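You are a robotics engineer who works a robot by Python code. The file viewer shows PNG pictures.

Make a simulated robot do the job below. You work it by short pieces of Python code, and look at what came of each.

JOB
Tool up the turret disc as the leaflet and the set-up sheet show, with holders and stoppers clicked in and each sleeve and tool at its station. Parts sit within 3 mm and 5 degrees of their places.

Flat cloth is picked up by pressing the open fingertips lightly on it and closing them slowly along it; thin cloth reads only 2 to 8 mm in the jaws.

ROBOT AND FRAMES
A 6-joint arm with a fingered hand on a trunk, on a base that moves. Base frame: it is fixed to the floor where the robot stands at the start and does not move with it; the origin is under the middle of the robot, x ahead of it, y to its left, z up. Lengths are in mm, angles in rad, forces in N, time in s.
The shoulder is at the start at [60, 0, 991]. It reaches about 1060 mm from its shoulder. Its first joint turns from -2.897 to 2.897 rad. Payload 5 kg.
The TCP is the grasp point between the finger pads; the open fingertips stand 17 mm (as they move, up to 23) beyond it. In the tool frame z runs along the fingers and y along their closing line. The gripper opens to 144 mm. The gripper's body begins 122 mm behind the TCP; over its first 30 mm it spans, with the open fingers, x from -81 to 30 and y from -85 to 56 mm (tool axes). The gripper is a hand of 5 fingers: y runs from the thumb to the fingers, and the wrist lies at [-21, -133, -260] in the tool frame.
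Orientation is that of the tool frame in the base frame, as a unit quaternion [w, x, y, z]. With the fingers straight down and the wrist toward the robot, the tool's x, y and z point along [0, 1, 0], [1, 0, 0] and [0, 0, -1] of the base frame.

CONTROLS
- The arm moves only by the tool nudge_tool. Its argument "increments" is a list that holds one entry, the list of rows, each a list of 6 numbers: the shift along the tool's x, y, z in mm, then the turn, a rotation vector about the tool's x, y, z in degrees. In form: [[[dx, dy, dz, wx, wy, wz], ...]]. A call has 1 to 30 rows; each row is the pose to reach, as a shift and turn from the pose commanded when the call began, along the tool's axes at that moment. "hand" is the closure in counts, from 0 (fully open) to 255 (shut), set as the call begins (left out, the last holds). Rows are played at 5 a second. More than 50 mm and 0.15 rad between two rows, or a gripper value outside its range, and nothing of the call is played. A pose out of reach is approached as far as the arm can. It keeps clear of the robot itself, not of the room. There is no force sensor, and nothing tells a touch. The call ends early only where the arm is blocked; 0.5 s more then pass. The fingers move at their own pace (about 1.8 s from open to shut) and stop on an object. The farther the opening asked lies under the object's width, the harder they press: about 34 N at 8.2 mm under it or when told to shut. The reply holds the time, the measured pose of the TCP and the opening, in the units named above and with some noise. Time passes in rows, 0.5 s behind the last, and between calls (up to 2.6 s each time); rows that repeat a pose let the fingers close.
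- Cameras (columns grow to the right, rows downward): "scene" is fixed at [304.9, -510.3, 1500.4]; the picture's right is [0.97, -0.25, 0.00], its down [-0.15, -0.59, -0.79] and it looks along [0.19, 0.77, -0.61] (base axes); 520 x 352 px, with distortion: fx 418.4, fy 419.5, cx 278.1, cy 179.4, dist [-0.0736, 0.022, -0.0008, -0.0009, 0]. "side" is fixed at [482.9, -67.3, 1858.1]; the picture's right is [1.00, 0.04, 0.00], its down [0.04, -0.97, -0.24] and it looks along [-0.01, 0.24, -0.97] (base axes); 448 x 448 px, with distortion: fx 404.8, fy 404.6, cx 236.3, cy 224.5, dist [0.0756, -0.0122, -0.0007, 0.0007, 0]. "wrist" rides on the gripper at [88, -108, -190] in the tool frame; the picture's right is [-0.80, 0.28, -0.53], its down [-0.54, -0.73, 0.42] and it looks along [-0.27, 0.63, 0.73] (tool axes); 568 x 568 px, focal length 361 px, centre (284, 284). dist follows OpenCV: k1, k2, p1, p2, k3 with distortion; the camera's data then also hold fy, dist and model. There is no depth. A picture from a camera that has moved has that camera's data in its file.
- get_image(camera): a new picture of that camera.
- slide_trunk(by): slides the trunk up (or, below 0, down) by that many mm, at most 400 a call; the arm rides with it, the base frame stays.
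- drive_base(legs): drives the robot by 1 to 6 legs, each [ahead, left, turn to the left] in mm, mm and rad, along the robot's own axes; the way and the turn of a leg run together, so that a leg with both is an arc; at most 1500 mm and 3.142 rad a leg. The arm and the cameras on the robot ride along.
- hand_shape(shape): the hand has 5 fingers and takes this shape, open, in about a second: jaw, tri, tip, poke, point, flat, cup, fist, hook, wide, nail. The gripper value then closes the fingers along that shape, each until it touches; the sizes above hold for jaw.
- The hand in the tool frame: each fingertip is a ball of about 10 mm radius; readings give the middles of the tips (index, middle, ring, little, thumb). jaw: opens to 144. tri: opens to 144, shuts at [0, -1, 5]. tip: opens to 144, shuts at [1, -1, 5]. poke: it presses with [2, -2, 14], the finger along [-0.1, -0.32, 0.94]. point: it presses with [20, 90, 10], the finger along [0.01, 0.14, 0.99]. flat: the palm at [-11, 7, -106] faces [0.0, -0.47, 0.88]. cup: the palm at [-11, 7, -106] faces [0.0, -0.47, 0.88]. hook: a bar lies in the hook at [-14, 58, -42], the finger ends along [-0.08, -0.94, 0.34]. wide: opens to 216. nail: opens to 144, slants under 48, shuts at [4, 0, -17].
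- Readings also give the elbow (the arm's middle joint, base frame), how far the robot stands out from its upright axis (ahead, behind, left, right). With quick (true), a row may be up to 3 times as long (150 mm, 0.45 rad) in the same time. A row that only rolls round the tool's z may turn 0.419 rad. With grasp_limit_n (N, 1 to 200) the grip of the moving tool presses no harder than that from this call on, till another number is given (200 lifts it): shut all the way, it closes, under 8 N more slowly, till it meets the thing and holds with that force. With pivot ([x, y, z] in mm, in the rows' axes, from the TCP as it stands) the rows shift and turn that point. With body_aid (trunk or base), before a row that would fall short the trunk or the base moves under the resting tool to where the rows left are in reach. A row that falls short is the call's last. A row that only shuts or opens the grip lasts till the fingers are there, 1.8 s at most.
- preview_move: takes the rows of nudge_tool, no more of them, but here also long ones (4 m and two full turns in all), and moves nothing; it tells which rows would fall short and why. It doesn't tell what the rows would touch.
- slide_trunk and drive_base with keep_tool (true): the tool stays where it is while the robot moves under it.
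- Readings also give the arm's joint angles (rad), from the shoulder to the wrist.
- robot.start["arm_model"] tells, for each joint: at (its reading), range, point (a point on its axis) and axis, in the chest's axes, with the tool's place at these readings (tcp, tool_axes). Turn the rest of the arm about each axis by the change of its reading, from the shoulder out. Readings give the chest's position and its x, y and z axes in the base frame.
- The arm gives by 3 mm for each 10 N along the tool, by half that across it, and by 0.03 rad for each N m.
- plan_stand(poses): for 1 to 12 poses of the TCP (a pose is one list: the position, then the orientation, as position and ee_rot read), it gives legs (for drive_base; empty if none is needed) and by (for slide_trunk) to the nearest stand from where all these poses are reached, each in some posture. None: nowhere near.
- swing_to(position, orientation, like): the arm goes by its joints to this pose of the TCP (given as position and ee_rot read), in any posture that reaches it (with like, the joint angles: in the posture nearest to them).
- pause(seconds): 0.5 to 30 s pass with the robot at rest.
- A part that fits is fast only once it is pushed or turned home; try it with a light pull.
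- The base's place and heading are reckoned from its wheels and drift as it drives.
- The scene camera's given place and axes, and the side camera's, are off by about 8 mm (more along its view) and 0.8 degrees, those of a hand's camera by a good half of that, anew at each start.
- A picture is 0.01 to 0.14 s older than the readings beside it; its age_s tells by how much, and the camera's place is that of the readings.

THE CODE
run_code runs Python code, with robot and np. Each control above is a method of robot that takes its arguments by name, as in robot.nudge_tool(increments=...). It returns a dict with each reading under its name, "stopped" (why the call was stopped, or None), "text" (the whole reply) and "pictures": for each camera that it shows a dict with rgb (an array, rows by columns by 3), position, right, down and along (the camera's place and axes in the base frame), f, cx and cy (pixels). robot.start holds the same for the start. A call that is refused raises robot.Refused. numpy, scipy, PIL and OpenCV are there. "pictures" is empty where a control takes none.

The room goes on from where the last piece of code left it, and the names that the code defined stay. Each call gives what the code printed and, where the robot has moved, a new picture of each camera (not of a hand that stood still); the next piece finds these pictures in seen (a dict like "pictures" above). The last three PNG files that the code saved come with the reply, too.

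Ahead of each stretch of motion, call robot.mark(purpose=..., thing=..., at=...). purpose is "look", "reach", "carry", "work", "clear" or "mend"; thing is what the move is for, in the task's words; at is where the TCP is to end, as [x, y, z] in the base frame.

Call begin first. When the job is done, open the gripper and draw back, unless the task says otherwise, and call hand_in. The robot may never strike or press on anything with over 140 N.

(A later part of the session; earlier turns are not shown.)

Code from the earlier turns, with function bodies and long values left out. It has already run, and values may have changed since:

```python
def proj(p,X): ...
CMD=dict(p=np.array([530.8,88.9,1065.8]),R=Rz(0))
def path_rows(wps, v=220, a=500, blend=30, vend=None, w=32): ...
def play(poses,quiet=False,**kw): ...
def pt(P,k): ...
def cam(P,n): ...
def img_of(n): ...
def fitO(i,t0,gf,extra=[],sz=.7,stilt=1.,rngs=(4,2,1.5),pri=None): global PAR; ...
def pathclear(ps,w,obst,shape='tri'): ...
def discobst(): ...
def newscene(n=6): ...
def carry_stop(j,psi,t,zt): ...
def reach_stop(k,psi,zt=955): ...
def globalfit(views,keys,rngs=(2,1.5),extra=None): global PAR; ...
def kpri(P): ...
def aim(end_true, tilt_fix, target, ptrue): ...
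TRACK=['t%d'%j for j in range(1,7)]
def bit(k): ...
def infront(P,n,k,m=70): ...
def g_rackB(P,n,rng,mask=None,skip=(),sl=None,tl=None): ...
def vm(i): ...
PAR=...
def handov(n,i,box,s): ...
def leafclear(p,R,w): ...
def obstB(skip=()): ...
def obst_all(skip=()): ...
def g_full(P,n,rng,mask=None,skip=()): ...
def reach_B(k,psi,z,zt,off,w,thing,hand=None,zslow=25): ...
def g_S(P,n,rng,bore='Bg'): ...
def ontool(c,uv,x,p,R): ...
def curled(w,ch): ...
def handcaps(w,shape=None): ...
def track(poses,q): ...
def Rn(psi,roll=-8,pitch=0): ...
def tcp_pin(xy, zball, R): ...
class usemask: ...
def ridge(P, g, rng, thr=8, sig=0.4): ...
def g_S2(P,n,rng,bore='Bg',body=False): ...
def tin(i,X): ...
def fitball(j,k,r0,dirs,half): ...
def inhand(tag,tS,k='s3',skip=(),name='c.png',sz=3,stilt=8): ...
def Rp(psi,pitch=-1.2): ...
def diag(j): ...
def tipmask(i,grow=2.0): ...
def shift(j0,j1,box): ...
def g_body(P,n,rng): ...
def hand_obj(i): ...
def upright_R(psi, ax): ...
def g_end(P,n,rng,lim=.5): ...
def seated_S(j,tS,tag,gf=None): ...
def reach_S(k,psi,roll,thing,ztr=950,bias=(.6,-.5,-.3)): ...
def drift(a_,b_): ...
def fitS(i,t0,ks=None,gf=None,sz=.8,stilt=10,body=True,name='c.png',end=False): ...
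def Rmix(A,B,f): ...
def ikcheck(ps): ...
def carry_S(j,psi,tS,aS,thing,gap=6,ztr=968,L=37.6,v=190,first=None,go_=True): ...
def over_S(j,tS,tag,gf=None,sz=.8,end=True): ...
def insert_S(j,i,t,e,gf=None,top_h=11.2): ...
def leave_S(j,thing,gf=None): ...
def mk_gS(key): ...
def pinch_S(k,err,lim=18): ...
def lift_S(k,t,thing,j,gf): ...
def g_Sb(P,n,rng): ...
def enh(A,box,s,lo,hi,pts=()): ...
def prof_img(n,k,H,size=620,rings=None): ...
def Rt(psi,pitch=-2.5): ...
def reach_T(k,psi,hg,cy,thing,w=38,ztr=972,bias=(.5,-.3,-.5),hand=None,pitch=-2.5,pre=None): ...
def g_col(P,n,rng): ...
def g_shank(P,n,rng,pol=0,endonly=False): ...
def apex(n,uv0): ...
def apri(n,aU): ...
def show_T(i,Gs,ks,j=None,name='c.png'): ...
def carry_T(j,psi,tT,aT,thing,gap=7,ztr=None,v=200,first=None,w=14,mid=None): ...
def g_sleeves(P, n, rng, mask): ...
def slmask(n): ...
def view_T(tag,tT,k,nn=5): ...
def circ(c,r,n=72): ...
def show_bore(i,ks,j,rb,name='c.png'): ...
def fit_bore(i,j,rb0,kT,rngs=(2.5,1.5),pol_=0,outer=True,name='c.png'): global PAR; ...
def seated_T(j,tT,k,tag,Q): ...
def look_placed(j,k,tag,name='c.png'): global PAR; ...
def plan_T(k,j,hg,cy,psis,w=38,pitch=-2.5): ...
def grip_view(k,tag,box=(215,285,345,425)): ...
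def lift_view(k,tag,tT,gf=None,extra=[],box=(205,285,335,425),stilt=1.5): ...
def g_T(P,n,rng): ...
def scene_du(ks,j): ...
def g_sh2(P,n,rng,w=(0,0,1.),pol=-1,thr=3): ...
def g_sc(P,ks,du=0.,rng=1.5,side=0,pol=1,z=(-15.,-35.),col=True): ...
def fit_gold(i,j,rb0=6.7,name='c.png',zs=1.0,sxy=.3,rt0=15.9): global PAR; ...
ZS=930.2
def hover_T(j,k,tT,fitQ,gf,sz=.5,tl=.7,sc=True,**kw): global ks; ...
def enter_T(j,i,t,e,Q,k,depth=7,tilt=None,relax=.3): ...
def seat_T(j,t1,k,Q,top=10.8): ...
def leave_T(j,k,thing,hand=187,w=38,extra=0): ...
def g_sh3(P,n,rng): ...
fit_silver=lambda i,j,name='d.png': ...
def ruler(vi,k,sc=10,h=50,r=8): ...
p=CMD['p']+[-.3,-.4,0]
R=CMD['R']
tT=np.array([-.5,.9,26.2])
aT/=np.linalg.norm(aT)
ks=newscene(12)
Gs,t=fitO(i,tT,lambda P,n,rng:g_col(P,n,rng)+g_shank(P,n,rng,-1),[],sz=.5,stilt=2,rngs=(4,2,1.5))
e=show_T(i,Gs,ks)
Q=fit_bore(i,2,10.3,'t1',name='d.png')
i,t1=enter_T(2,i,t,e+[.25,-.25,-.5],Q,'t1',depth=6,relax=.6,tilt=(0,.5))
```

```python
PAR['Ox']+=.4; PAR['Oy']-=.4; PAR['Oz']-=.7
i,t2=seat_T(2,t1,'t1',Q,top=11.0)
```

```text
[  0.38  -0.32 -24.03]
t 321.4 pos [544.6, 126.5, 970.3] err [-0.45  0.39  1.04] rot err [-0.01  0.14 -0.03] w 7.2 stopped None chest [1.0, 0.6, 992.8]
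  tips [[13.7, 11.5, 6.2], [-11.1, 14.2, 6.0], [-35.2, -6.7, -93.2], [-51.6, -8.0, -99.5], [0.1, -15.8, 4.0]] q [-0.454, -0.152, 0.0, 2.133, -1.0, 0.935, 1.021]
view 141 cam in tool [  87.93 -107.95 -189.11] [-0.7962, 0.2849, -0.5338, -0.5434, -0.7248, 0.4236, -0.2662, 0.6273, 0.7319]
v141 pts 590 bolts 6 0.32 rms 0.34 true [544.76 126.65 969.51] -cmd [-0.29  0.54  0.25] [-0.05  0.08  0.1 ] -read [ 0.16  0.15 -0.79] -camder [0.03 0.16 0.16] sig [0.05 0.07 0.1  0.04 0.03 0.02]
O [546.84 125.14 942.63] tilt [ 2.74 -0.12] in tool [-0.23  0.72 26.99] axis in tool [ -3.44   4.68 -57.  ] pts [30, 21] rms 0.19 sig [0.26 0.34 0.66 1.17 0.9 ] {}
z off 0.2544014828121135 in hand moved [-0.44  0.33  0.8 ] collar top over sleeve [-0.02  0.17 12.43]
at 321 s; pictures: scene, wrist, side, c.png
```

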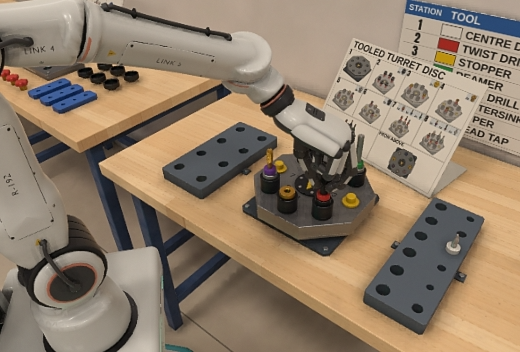

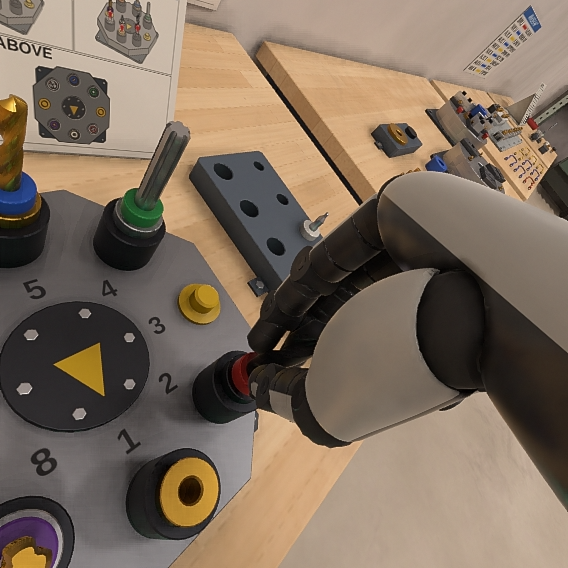

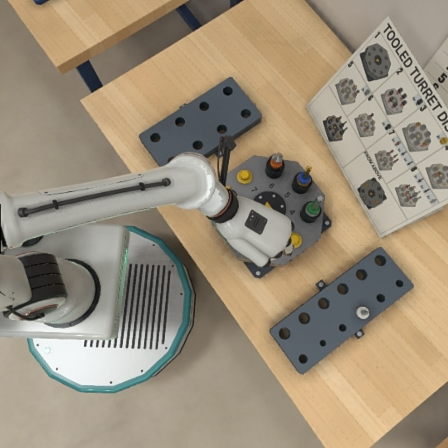

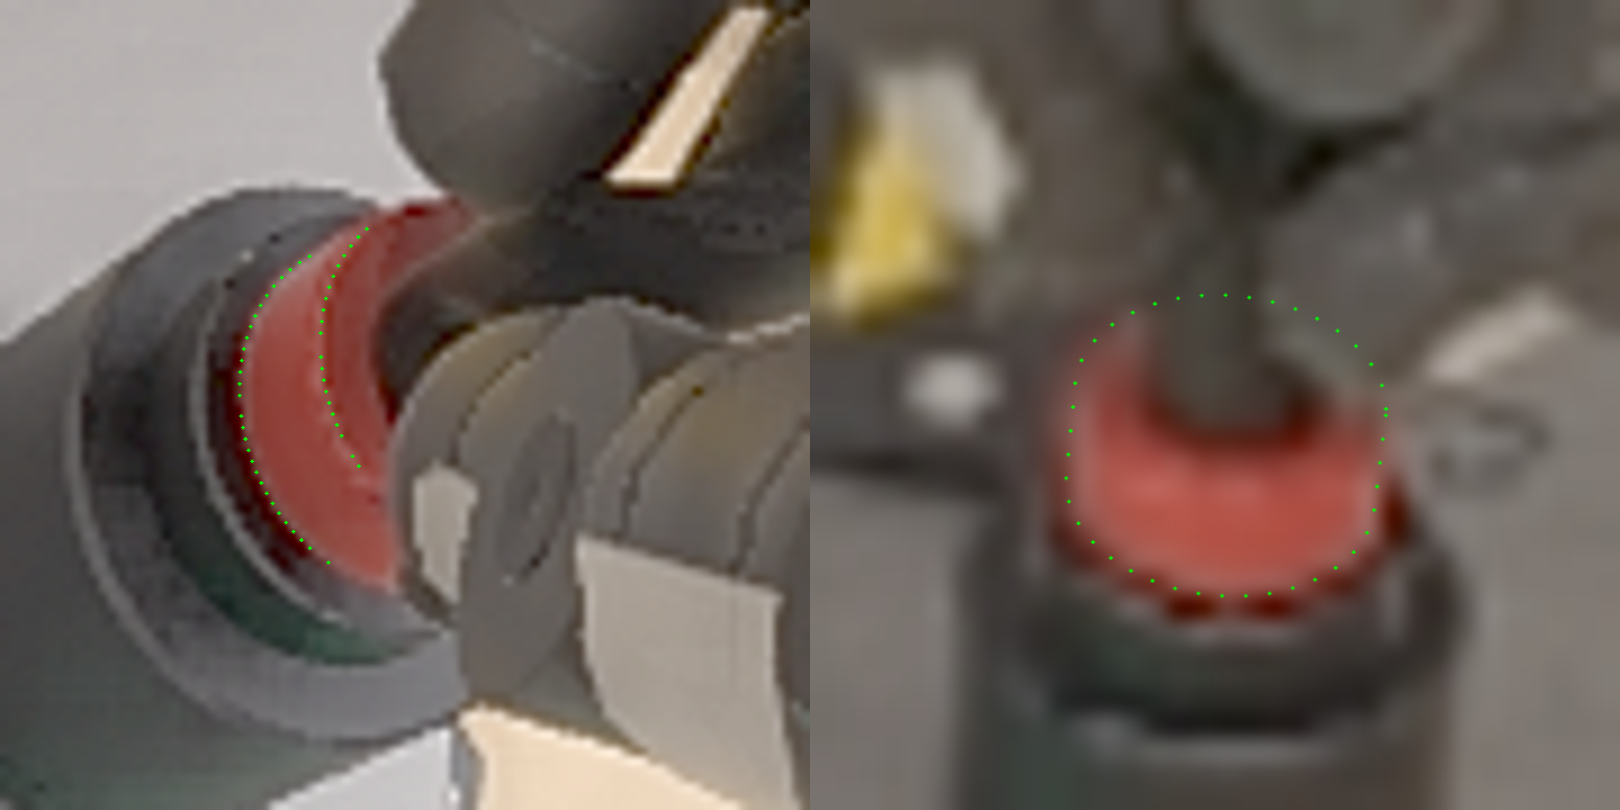

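```python
r=leave_T(2,'t1','twist drill (red collar)')
i=look_placed(2,'t1','t1 placed')
ob=obst_all(); ob.update(discobst()); K=pt(PAR,'K1'); o={q:x for q,x in ob.items() if q not in ('sl1','K1','t4','t4b')}
for ax in ((0,2.5),(-3.3,5.7),(0,5.7)):
    aT_=np.array([ax[0],ax[1],-57.]); aT_/=np.linalg.norm(aT_); tt=np.array([0,2.5,18.5]); print('axis',ax)
    for psi in (-75,-70,-65,-60,0,4,8,12,16):
        R=upright_R(psi,aT_); b=np.r_[K[:2],942]-R@tt
        print('  ',psi,[pathclear([(b+[0,0,z],R) for z in (0,10,20,40,60,80)],w_,o) for w_ in (2,28)])
```

```text
clear (23.2, 'sl2') own (10.1, 'b')
t 324.6 pos [544.9, 124.2, 1045.3] err [-0.15 -1.91 -1.7 ] rot err [-0.01  0.14 -0.03] w 39.4 stopped None chest [0.9, 0.5, 992.7]
  tips [[13.1, 29.7, 6.9], [-12.5, 31.0, 5.5], [-34.6, -10.8, -79.8], [-52.5, -12.6, -88.6], [0.8, -30.0, 4.0]] q [-0.45, -0.202, 0.0, 1.988, -0.949, 1.112, 0.805]
view 142 cam in tool [  90.34 -108.92 -189.2 ] [-0.7951, 0.2848, -0.5355, -0.5444, -0.7243, 0.4231, -0.2674, 0.6279, 0.7309]
v142 pts 524 bolts 6 0.34 rms 0.28 true [ 544.41  125.49 1045.81] -cmd [-0.64 -0.62 -1.19] [-0.06  0.04  0.03] -read [-0.49  1.29  0.51] -camder [-0.64 -0.96  1.2 ] sig [0.1  0.14 0.14 0.05 0.03 0.02]
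O [547.08 125.29 941.98] tilt [-0.13 -0.14] in tool [  2.37  -4.37 103.75] axis in tool [ -0.79   3.65 -57.18] pts [25, 16] rms 0.32 sig [0.23 0.26 0.73 0.5  0.51] {}
collar top over holder [ 0.08  0.06 21.84]
axis (0, 2.5)
   -75 [(16.0, 'bit8'), (8.9, 'bit8')]
   -70 [(16.2, 'bit8'), (9.3, 'bit8')]
   -65 [(13.5, 'bit2'), (10.5, 'bit8')]
   -60 [(9.8, 'bit2'), (7.9, 'bit2')]
   0 [(5.4, 'bit2'), (3.7, 'bit2')]
   4 [(8.8, 'bit2'), (7.8, 'bit2')]
   8 [(10.8, 'bit2'), (10.8, 'bit2')]
   12 [(9.1, 'bit2'), (9.1, 'bit2')]
   16 [(7.3, 'bit2'), (7.3, 'bit2')]
axis (-3.3, 5.7)
   -75 [(11.5, 'bit8'), (5.1, 'bit8')]
   -70 [(11.0, 'bit8'), (4.6, 'bit8')]
   -65 [(11.4, 'bit8'), (5.3, 'bit8')]
   -60 [(8.7, 'bit2'), (6.2, 'bit2')]
   0 [(9.7, 'bit2'), (7.8, 'bit2')]
   4 [(12.9, 'bit2'), (11.5, 'bit2')]
   8 [(16.3, 'bit2'), (15.5, 'bit2')]
   12 [(15.3, 'bit2'), (15.3, 'bit2')]
   16 [(11.3, 'bit2'), (11.3, 'bit2')]
axis (0, 5.7)
   -75 [(11.2, 'bit8'), (4.7, 'bit8')]
   -70 [(11.5, 'bit8'), (5.1, 'bit8')]
   -65 [(12.5, 'bit8'), (6.6, 'bit8')]
   -60 [(11.4, 'bit2'), (9.0, 'bit8')]
   0 [(6.9, 'bit2'), (4.7, 'bit2')]
   4 [(9.9, 'bit2'), (8.4, 'bit2')]
   8 [(13.1, 'bit2'), (12.2, 'bit2')]
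   12 [(13.4, 'bit2'), (13.4, 'bit2')]
   16 [(11.5, 'bit2'), (11.5, 'bit2')]
at 325 s; pictures: scene, wrist, side, c.png
```

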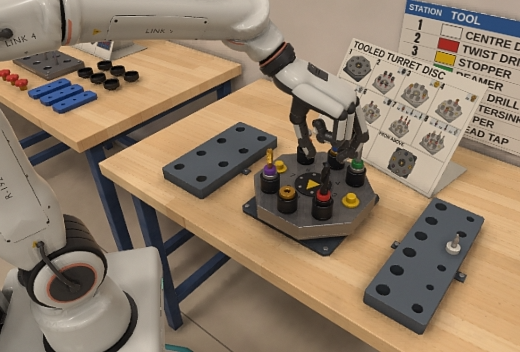

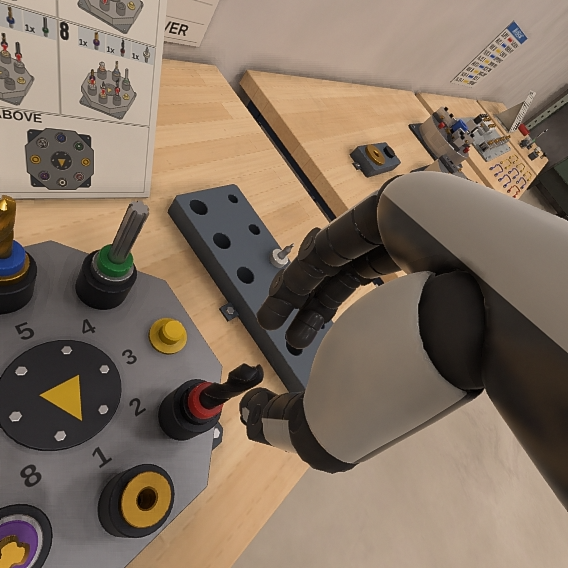

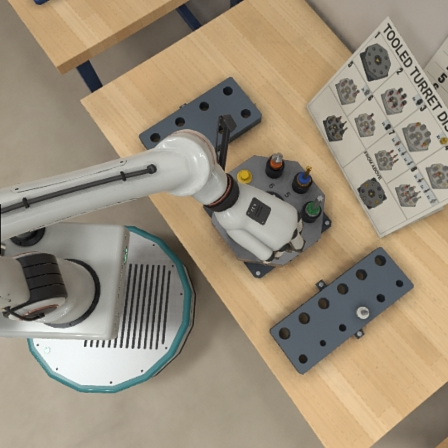

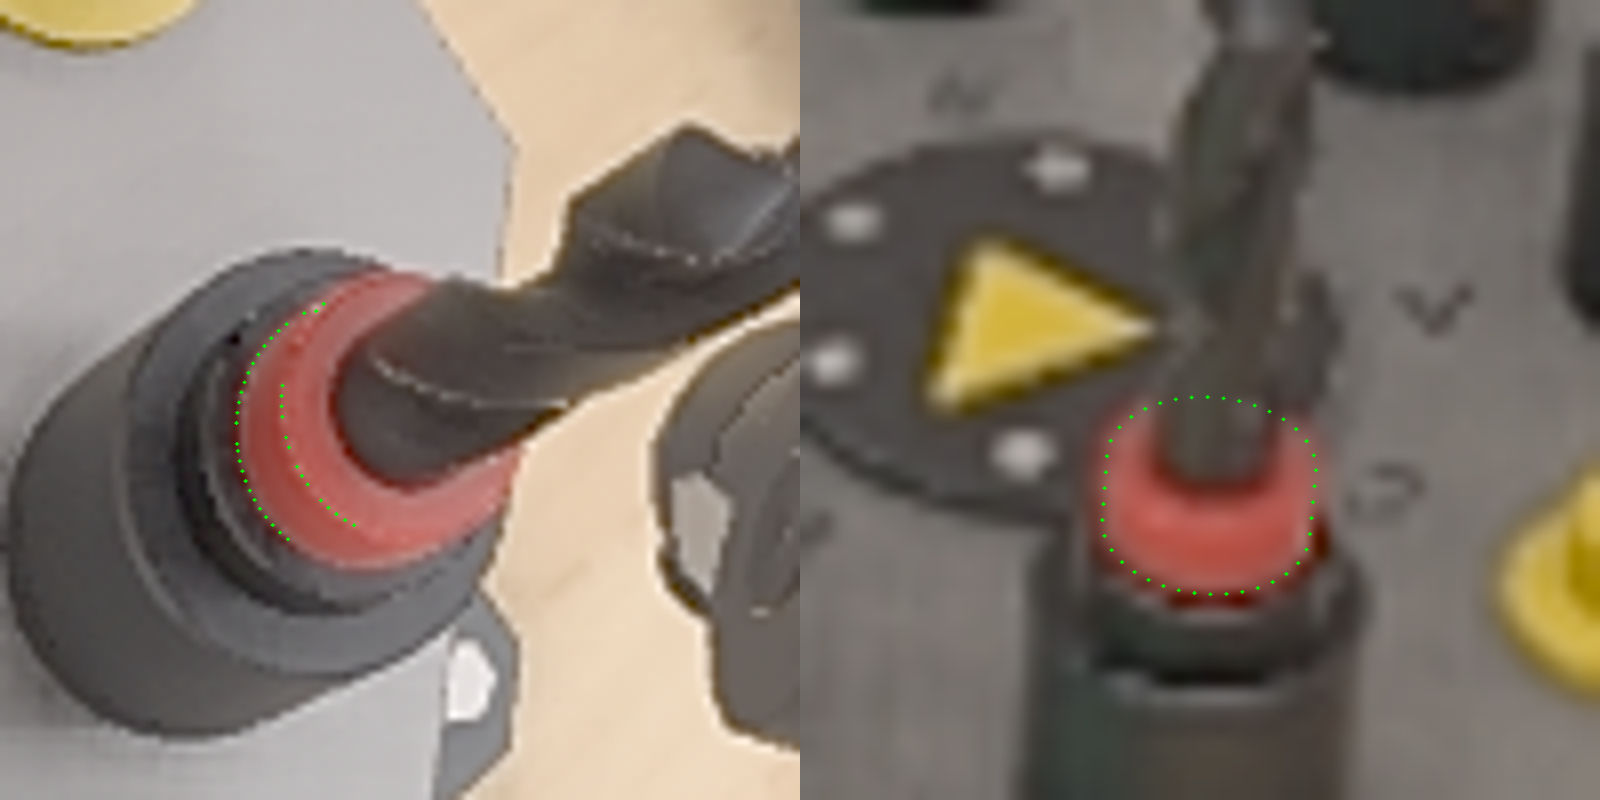

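```python
a=CMD['p']; R0=CMD['R']
i,err=reach_T('t4',5,13.5,2.9,'centre drill (white collar)',w=39,ztr=950,pitch=-4.5,bias=(.4,-2.0,-.6),pre=[(a+[48,-30,-2],Rmix(R0,Rt(5,-4.5),.2))])
```

```text
rows 12 clear (5.0, 'bit2') own (11.4, 't4') leaf 179.1 ((37.9, [0.09, 0.48, 0.0, 1.57, 0.19, 0.45, -0.53]), 0.21)
Traceback (most recent call last):
  File "code199", line 3, in <module>
    i,err=reach_T('t4',5,13.5,2.9,'centre drill (white collar)',w=39,ztr=950,pitch=-4.5,bias=(.4,-2.0,-.6),pre=[(a+[48,-30,-2],Rmix(R0,Rt(5,-4.5),.2))])
          ~~~~~~~^^^^^^^^^^^^^^^^^^^^^^^^^^^^^^^^^^^^^^^^^^^^^^^^^^^^^^^^^^^^^^^^^^^^^^^^^^^^^^^^^^^^^^^^^^^^^^^^^^^^^^^^^^^^^^^^^^^^^^^^^^^^^^^^^^^^^^^
  File "code148", line 14, in reach_T
    lf=min(leafclear(p,R_,w) for p,R_ in ps); ic=ikcheck(ps); print('rows',len(ps),'clear',cl,'own',own,'leaf',lf,ic); assert cl[0]>5 and own[0]>2.5 and lf>8 and ic[0][0]>15
                                                                                                                              ^^^^^^^^^^^^^^^^^^^^^^^^^^^^^^^^^^^^^^^^^^^^^^^
AssertionError
at 325 s; pictures: none, as the robot has not moved
```

```python
i,err=reach_T('t4',5,13.5,2.9,'centre drill (white collar)',w=39,ztr=950,pitch=-4.5,bias=(.4,-2.0,-.6),pre=[(a+[72,-48,2],Rmix(R0,Rt(5,-4.5),.3))])
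```

```text
rows 12 clear (8.0, 'bit2') own (11.4, 't4') leaf 179.1 ((37.9, [0.09, 0.48, 0.0, 1.57, 0.19, 0.45, -0.53]), 0.2)
t 328.1 pos [787.1, -15.7, 883.8] err [-0.39  0.3  -0.22] rot err [-0.04  0.28 -0.13] w 39.3 stopped None chest [1.5, 0.7, 991.4]
  tips [[13.1, 29.7, 6.9], [-12.5, 31.0, 5.5], [-34.6, -10.8, -79.8], [-52.5, -12.6, -88.6], [0.8, -30.0, 4.0]] q [0.087, 0.475, 0.0, 1.578, 0.187, 0.454, -0.527]
view 143 cam in tool [  87.85 -107.71 -188.56] [-0.7962, 0.2836, -0.5345, -0.5423, -0.7262, 0.4226, -0.2683, 0.6263, 0.7319]
v143 pts 76 bolts 0 0.00 rms 0.27 true [787.16 -17.09 884.09] -cmd [-0.33 -1.09  0.06] [0.18 0.14 0.14] -read [ 0.06 -1.39  0.29] -camder [-0.09 -0.95  1.75] sig [0.29 0.2  0.37 0.11 0.12 0.09]
to go [ 0.75 -0.94 -0.66] t4 in tool [-1.05  2.48 18.96]
at 328 s; pictures: scene, wrist, side, c.png
```

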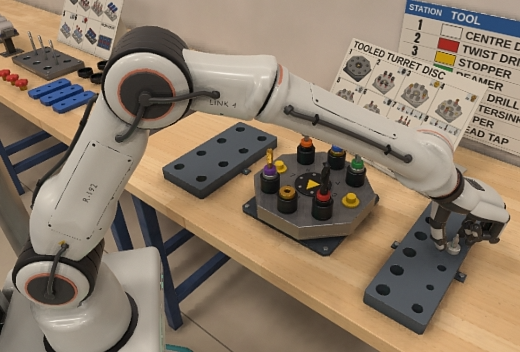

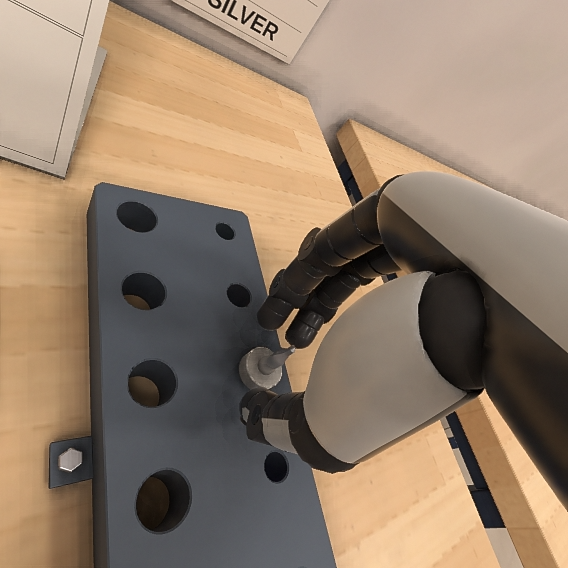

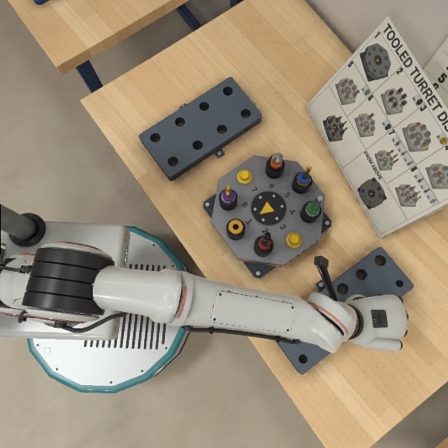

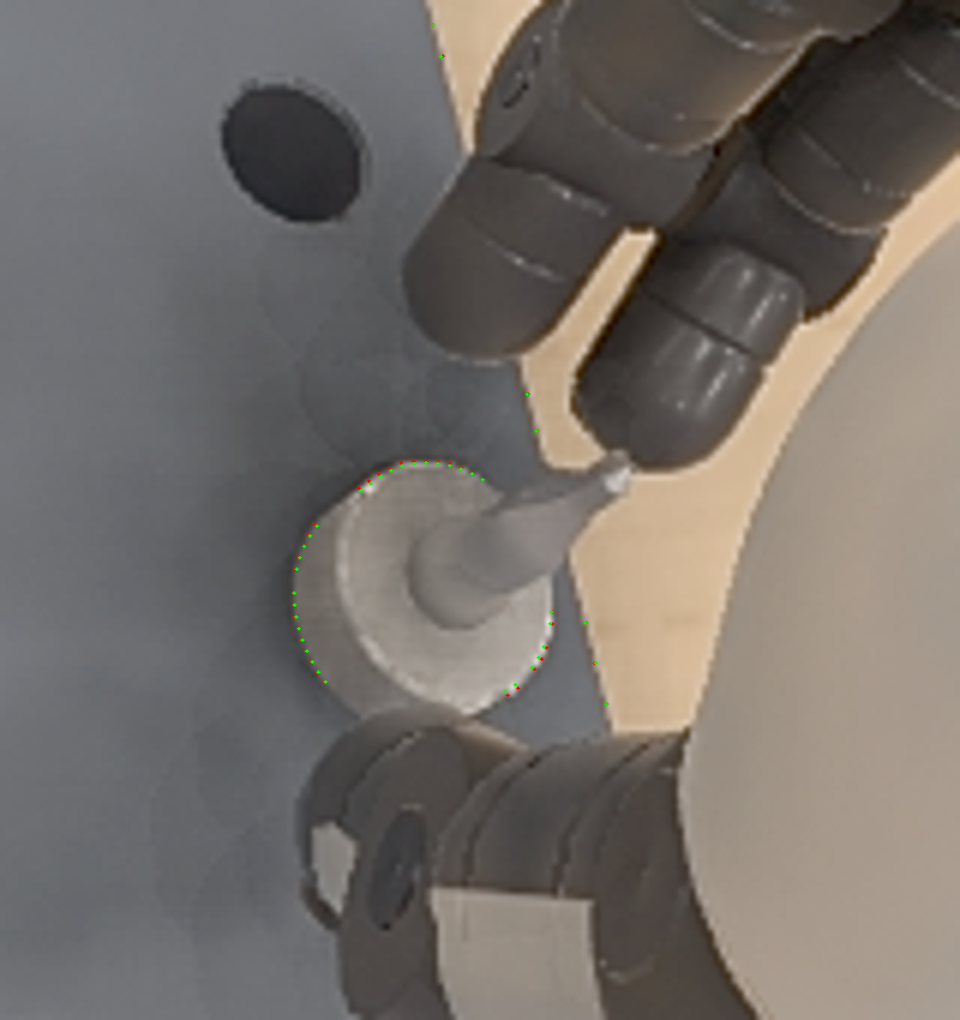

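```python
p=CMD['p']+[.7,-.2,-.7]; R=CMD['R']
r=play([(p,R)]*6,hand=255,grasp_limit_n=11)
i,tT=grip_view('t4','t4 gripped')
```

```text
t 329.7 pos [789.0, -16.2, 882.0] err [ 0.81  0.   -1.32] rot err [-0.04  0.28 -0.13] w 0.5 stopped None chest [1.6, 0.7, 991.4]
  tips [[13.2, 8.1, 4.9], [-12.4, 8.5, 5.8], [-34.6, -10.8, -79.8], [-52.5, -12.6, -88.6], [0.9, -16.5, 5.0]] q [0.087, 0.478, 0.0, 1.576, 0.188, 0.452, -0.527]
view 144 cam in tool [  87.54 -108.64 -189.83] [-0.796, 0.2853, -0.5338, -0.5436, -0.7249, 0.4231, -0.2662, 0.627, 0.7321]
v144 pts 36 bolts 0 0.00 rms 0.13 true [788.89 -16.65 882.8 ] -cmd [ 0.7  -0.45 -0.53] [-0.08  0.26 -0.01] -read [-0.11 -0.45  0.8 ] -camder [ 0.54 -0.04  1.11] sig [0.58 0.25 0.48 0.12 0.11 0.09]
O [790.89 -16.81 865.4 ] tilt [ 0.17 -0.05] in tool [-0.32  0.68 17.5 ] axis in tool [ -0.22   4.17 -57.15] pts [26, 9] rms 0.26 sig [0.47 0.24 0.69 0.67 0.68] {}
rack place in tool [-1.25  0.86 17.54]
at 330 s; pictures: scene, wrist, side, c.png
```

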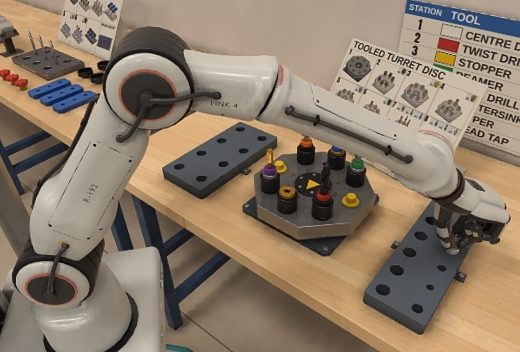

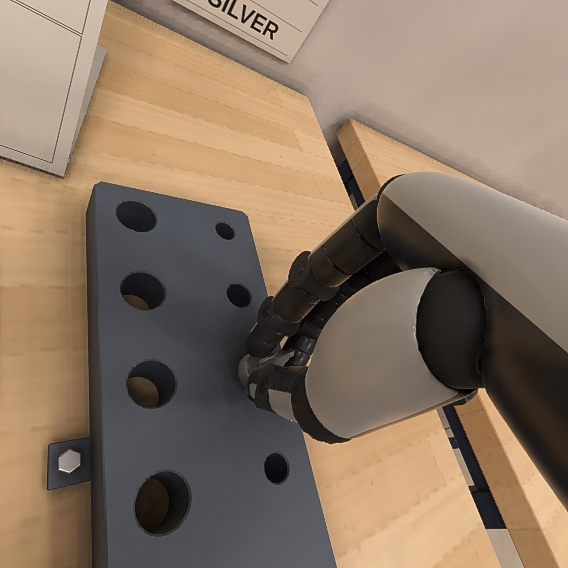

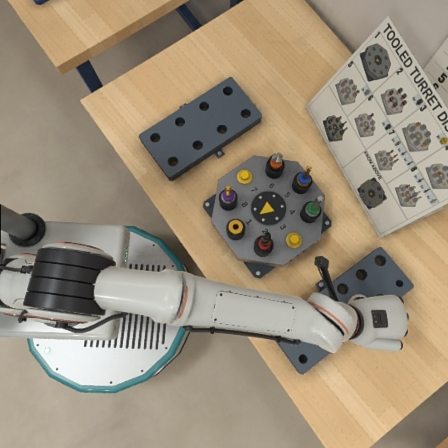

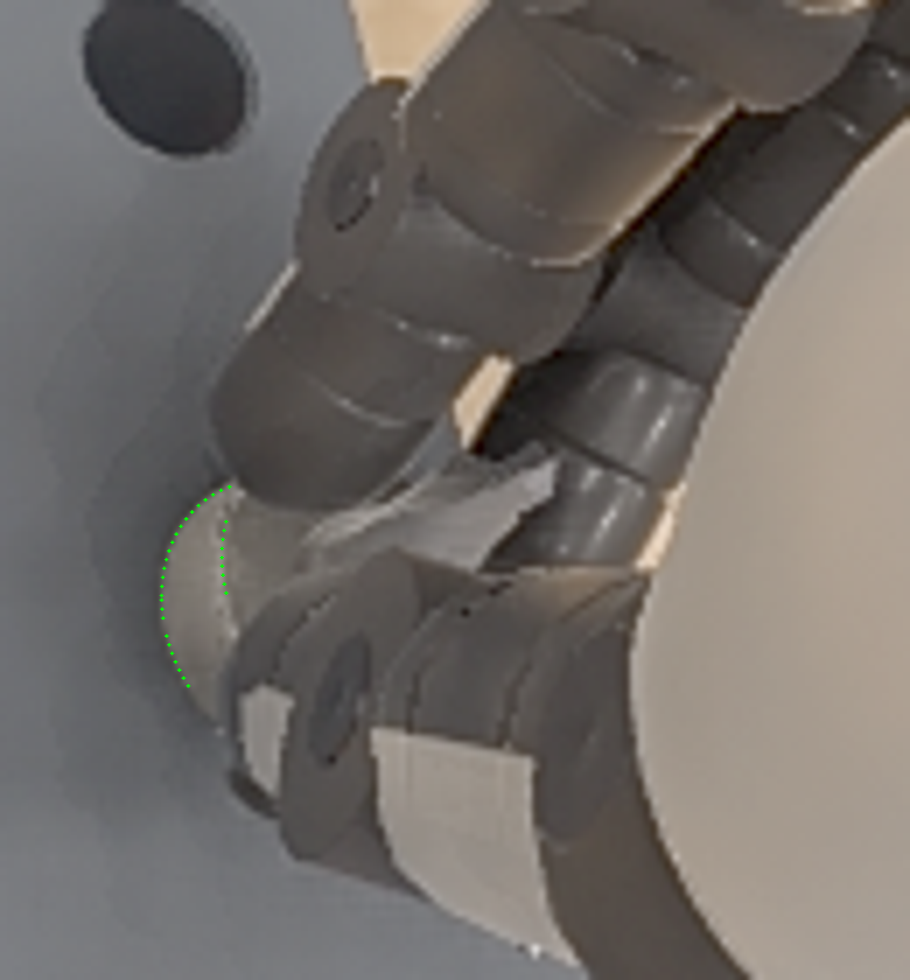

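```python
K=pt(PAR,'K1'); robot.mark(purpose='carry',thing='centre drill (white collar)',at=[float(K[0]-3),float(K[1]),960.])
p=CMD['p'].copy(); R=CMD['R']
r=play([(p,R)]*3+path_rows([(p+[0,0,19],R)],v=50,a=200))
PAR['Ts']=5.5; PAR['Tl']=-41.8
i,t1=lift_view('t4','t4 half',tT)
```

```text
t 331.5 pos [788.7, -15.5, 900.9] err [ 0.51  0.7  -1.42] rot err [-0.04  0.28 -0.13] w 0.0 stopped None chest [1.6, 0.7, 991.4]
  tips [[13.9, 4.9, 4.6], [-12.1, 8.9, 5.7], [-35.0, -5.8, -93.3], [-52.4, -7.7, -100.5], [0.8, -14.3, 3.7]] q [0.087, 0.459, 0.0, 1.555, 0.15, 0.496, -0.51]
view 145 cam in tool [  88.8 -108.2 -188.9] [-0.7957, 0.2847, -0.5347, -0.5441, -0.724, 0.4241, -0.2663, 0.6283, 0.7309]
v145 pts 43 bolts 0 0.00 rms 0.10 true [788.88 -16.12 901.53] -cmd [ 0.68  0.09 -0.8 ] [-0.09  0.2   0.  ] -read [ 0.18 -0.62  0.63] -camder [ 0.1  -1.49  1.59] sig [0.54 0.27 0.49 0.12 0.11 0.08]
O [791.01 -16.78 884.2 ] tilt [1.52 0.35] in tool [-0.83  0.76 17.43] axis in tool [ -1.62   4.5  -57.1 ] pts [23, 6] rms 0.24 sig [0.49 0.32 0.7  1.61 1.47] {}
in hand moved [-0.51  0.08 -0.06]
at 332 s; pictures: scene, wrist, side, c.png
```

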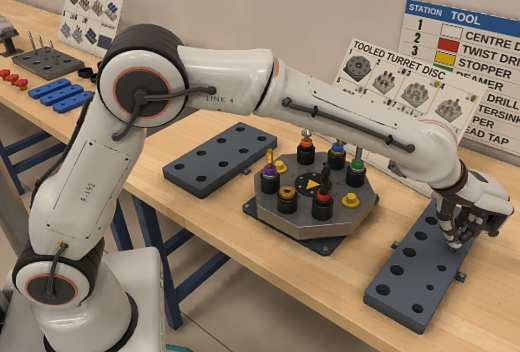

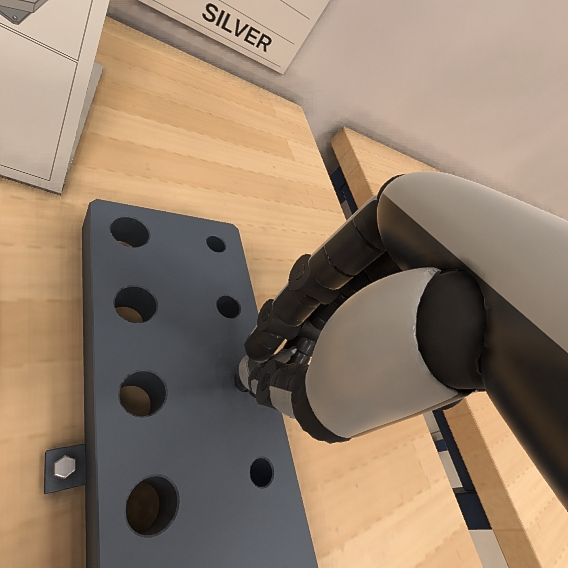

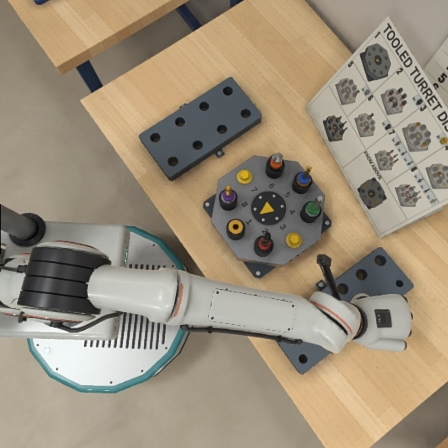

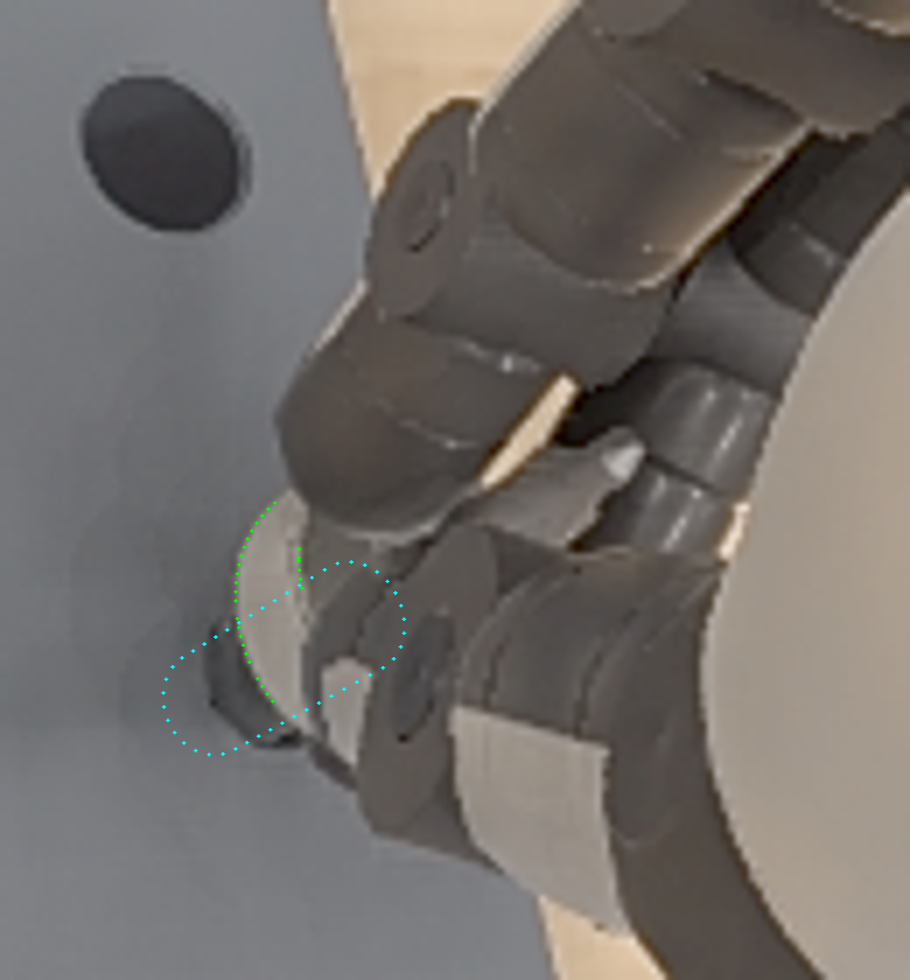

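```python
TRACK.remove('t4')
tT=t1.copy(); aT=np.array([-2.0,5.2,-57.]); aT/=np.linalg.norm(aT)
r=carry_T(1,9,tT,aT,'centre drill (white collar)',gap=6.5,v=190,w=2,ztr=1070,first=lambda a,R0,R:[(a+[0,0,20],R0,70),(a+[0,0,55],R0,140)],
   mid=lambda R0,R,z:[(np.array([620,80,1088.]),Rmix(R0,R,.7)),(np.array([505,148,1092.]),R,150)])
i=view_T('t4 over K1',tT,'t4'); ks=newscene(12)
Gs,t=fitO(i,tT,lambda P,n,rng:g_col(P,n,rng)[:1]+g_sh2(P,n,rng),[],sz=.5,stilt=3,rngs=(4,2,1.5)); e=show_T(i,Gs,ks); print(e-np.r_[pt(PAR,'K1')[:2],ZS])
```

```text
rows 20 load (5.8, 'sl1') hand (19.3, 'bit2') leaf 192.5 ik ((42.9, [0.09, 0.45, 0.0, 1.54, 0.14, 0.51, -0.51]), 0.11)
t 336.6 pos [475.9, 161.9, 995.7] err [ 0.54 -2.07 -0.55] rot err [ 0.21  0.09 -0.22] w 0.0 stopped None chest [0.4, 0.4, 992.5]
  tips [[11.5, 5.3, 4.4], [-13.1, 6.7, 6.5], [-35.0, -5.8, -93.3], [-52.4, -7.7, -100.5], [0.4, -12.9, 4.7]] q [-0.442, -0.428, 0.0, 2.307, -0.571, 0.684, 0.353]
view 146 cam in tool [  89.76 -107.57 -189.29] [-0.7955, 0.2857, -0.5343, -0.5439, -0.7254, 0.4219, -0.267, 0.6262, 0.7325]
v146 pts 479 bolts 4 0.07 rms 0.27 true [475.71 162.8  995.4 ] -cmd [ 0.35 -1.17 -0.86] [ 0.14  0.15 -0.14] -read [-0.19  0.9  -0.3 ] -camder [-0.18 -0.77  0.55] sig [0.1  0.13 0.22 0.06 0.06 0.03]
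O [478.56 162.14 978.08] tilt [-0.64  0.39] in tool [-0.53  1.17 17.52] axis in tool [ -1.27   5.56 -57.02] pts [21, 26] rms 0.44 sig [0.41 0.24 0.5  0.43 0.44] {}
end [478.28 161.67 936.28]
[ 0.08 -1.05  6.08]
at 337 s; pictures: scene, wrist, side, c.png
```

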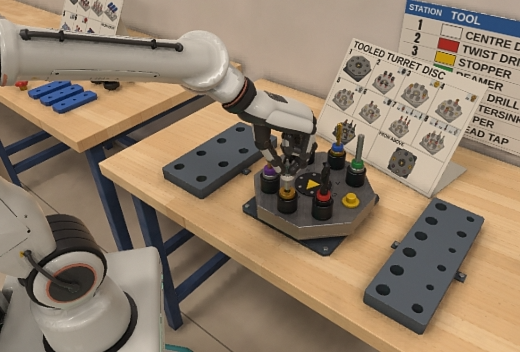

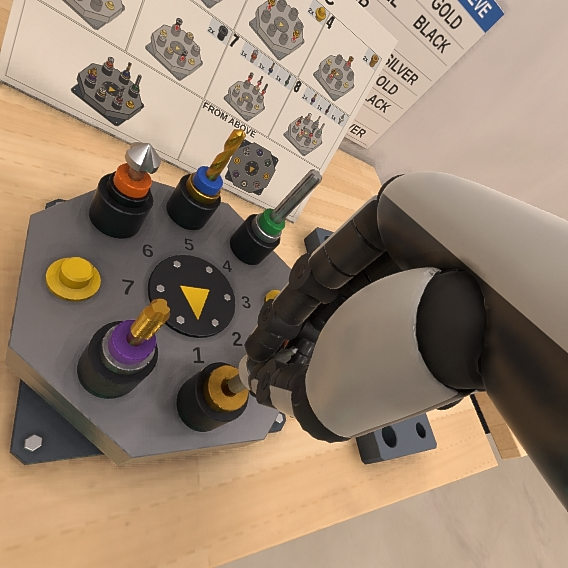

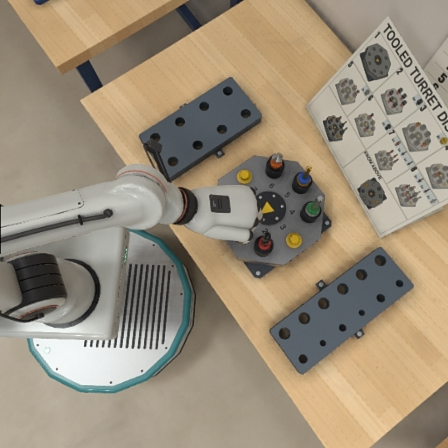

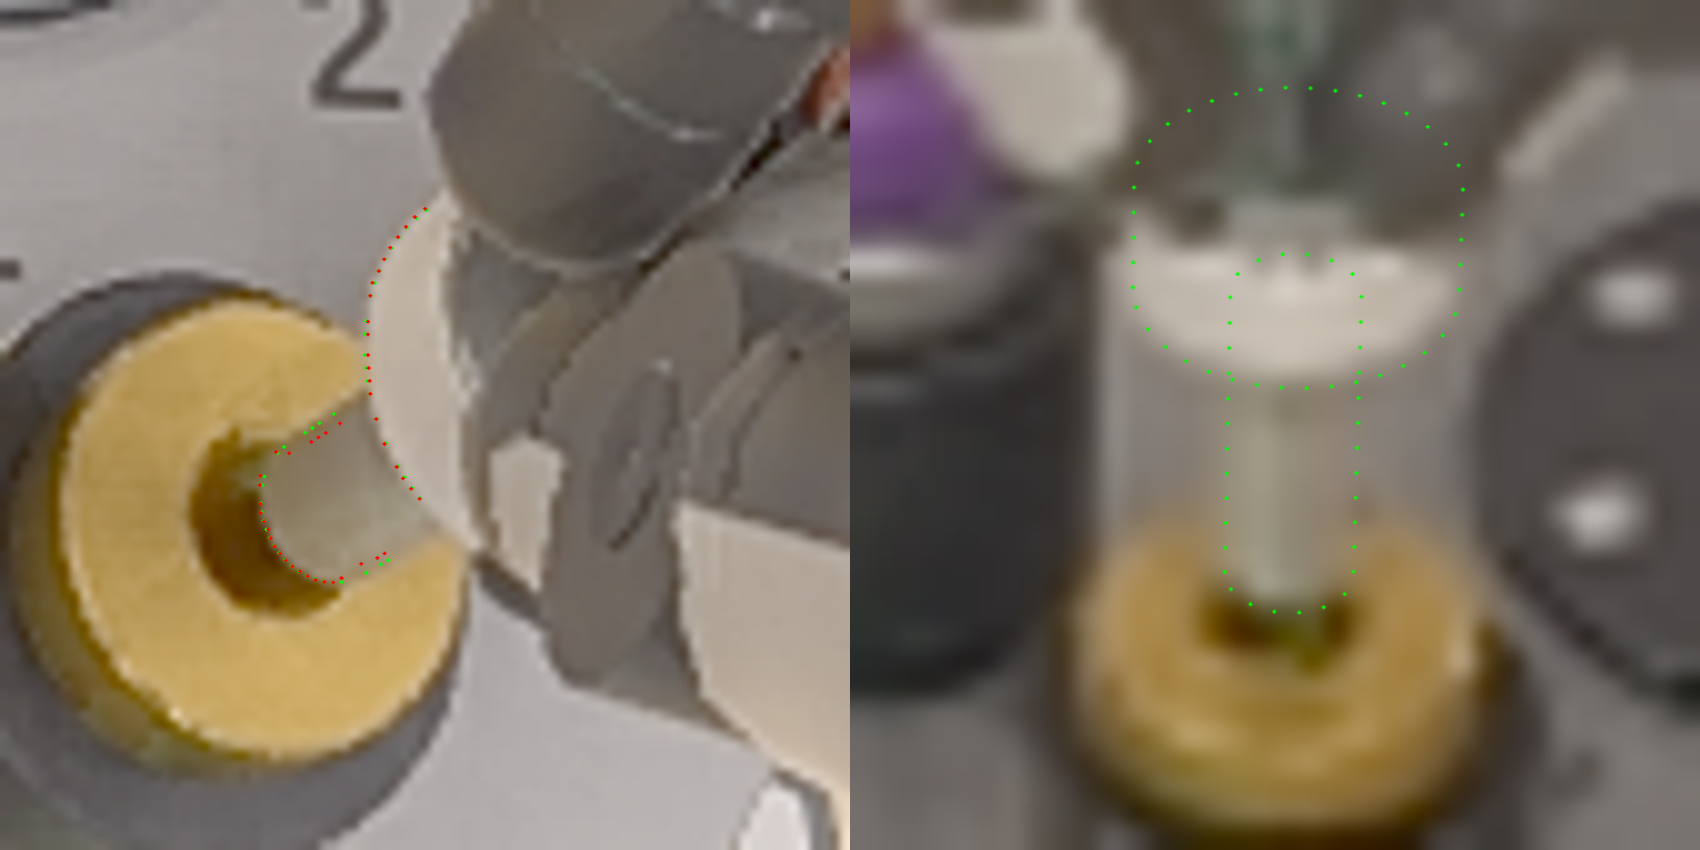

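```python
Q=fit_gold(i,1,6.9,'d.png',rt0=16.7); print(e-Q); cs=cam(PAR,ks); u=proj(cs,Q)[0]; print('bore',u,'end',proj(cs,e)[0])
I=img_of(ks).astype(float); x0=int(u[0])-9
print('     ',np.arange(x0,x0+19)%100)
for y in range(int(u[1])-10,int(u[1])+5): print(y+.5,(I[y,x0:x0+19]@[.299,.587,.114]).round().astype(int))
```

```text
Q-K [-0.    0.24 -0.64] rb 6.82 rt 16.90 pts [30, 74] sig [0.26 0.15 0.48 0.11 0.07]
[ 0.08 -1.29  6.73]
bore [287.33 190.98] end [287.57 188.91]
      [78 79 80 81 82 83 84 85 86 87 88 89 90 91 92 93 94 95 96]
180.5 [ 17  31  87  82  84 100 115 134 147 155 146 134 111  99  83  74  76  41  28]
181.5 [17 30 86 83 80 80 85 93 98 90 88 86 78 80 78 73 72 36 30]
182.5 [17 30 89 82 81 81 87 93 94 78 82 82 83 83 78 76 59 33 32]
183.5 [ 17  31  87  79  79  80  87 100 108  95  91  88  84  82  77  72  52  33  33]
184.5 [ 18  32  84  77  78  78  86 100 110  98  93  88  85  82  74  70  55  34  33]
185.5 [ 18  34  80  74  77  78  88 101 107  95  89  87  79  81  74  70  55  35  33]
186.5 [ 18  34  76  72  78  79  89 100 105  92  86  83  70  81  78  71  62  33  33]
187.5 [ 18  33  75  86  85  85  90 100 105  91  86  86  86  86  87  78  69  35  32]
188.5 [ 18  35  88 100  88  84  88 101 109  93  87  86  86  84  91  91  78  52  19]
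189.5 [ 17  51 100  98  94  86  63  66 105  93  80  65  77  88  94  96  88  68  37]
190.5 [ 26  73 102  96  96  82  42  25  37  43  44  26  59  93  94  93  97  66  63]
191.5 [ 23  68 101  96  93  84  46  21  20  31  37  26  69  91  91  93 104  32  47]
192.5 [ 22  68  91  94  88  97  96  67  57  56  39  61  95  90  85  91 114  30  17]
193.5 [22 59 64 96 89 93 90 84 76 73 76 88 92 88 89 83 62 20 17]
194.5 [ 22  45  58  86 100 103  93  80  72  69  68  78  97  90  86  65  50  22  19]
at 337 s; pictures: d.png
```

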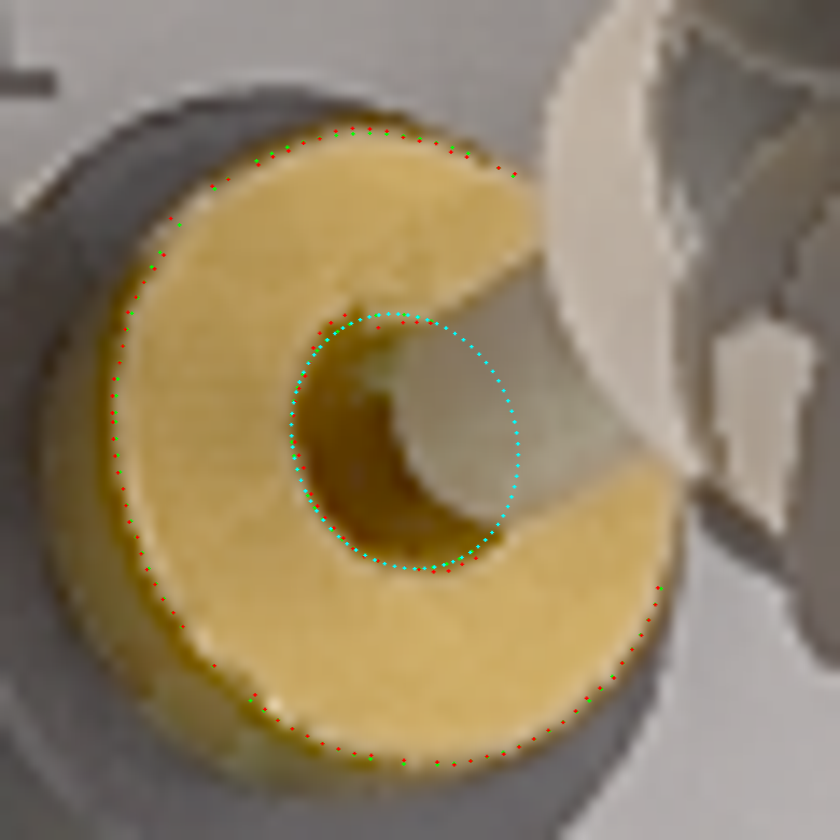

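```python
i,t1=enter_T(1,i,t,e+[-.1,.05,.1],Q,'t4',depth=6,relax=.6,tilt=(.5,-.3))
```

```text
shift [-0.08  0.02 -4.83]
t 337.9 pos [474.6, 163.0, 981.3] err [-0.68 -0.99 -2.12] rot err [-0.17 -0.   -0.21] w 0.0 stopped None chest [0.4, 0.5, 992.5]
  tips [[11.5, 5.3, 4.4], [-13.1, 6.7, 6.5], [-35.0, -5.8, -93.3], [-52.4, -7.7, -100.5], [0.4, -12.9, 4.7]] q [-0.445, -0.426, 0.0, 2.342, -0.59, 0.634, 0.408]
view 147 cam in tool [  87.3  -107.69 -189.54] [-0.797, 0.2838, -0.5331, -0.5424, -0.7247, 0.425, -0.2657, 0.6278, 0.7316]
v147 pts 460 bolts 4 0.17 rms 0.27 true [475.37 163.77 982.27] -cmd [ 0.09 -0.21 -1.15] [-0.04 -0.07 -0.11] -read [0.77 0.77 0.97] -camder [0.21 1.11 1.43] sig [0.09 0.11 0.22 0.06 0.06 0.03]
O [478.3  163.25 965.01] tilt [ 0.04 -0.04] in tool [-0.48  1.1  17.48] axis in tool [ -1.64   5.6  -57.  ] pts [25] rms 0.13 sig [0.5  0.24 0.69 0.5  0.5 ] {}
z offsets -0.8551488037458057 -1.1479528881261558 in hand moved [ 0.05 -0.07 -0.04]
at 338 s; pictures: scene, wrist, side, c.png
```

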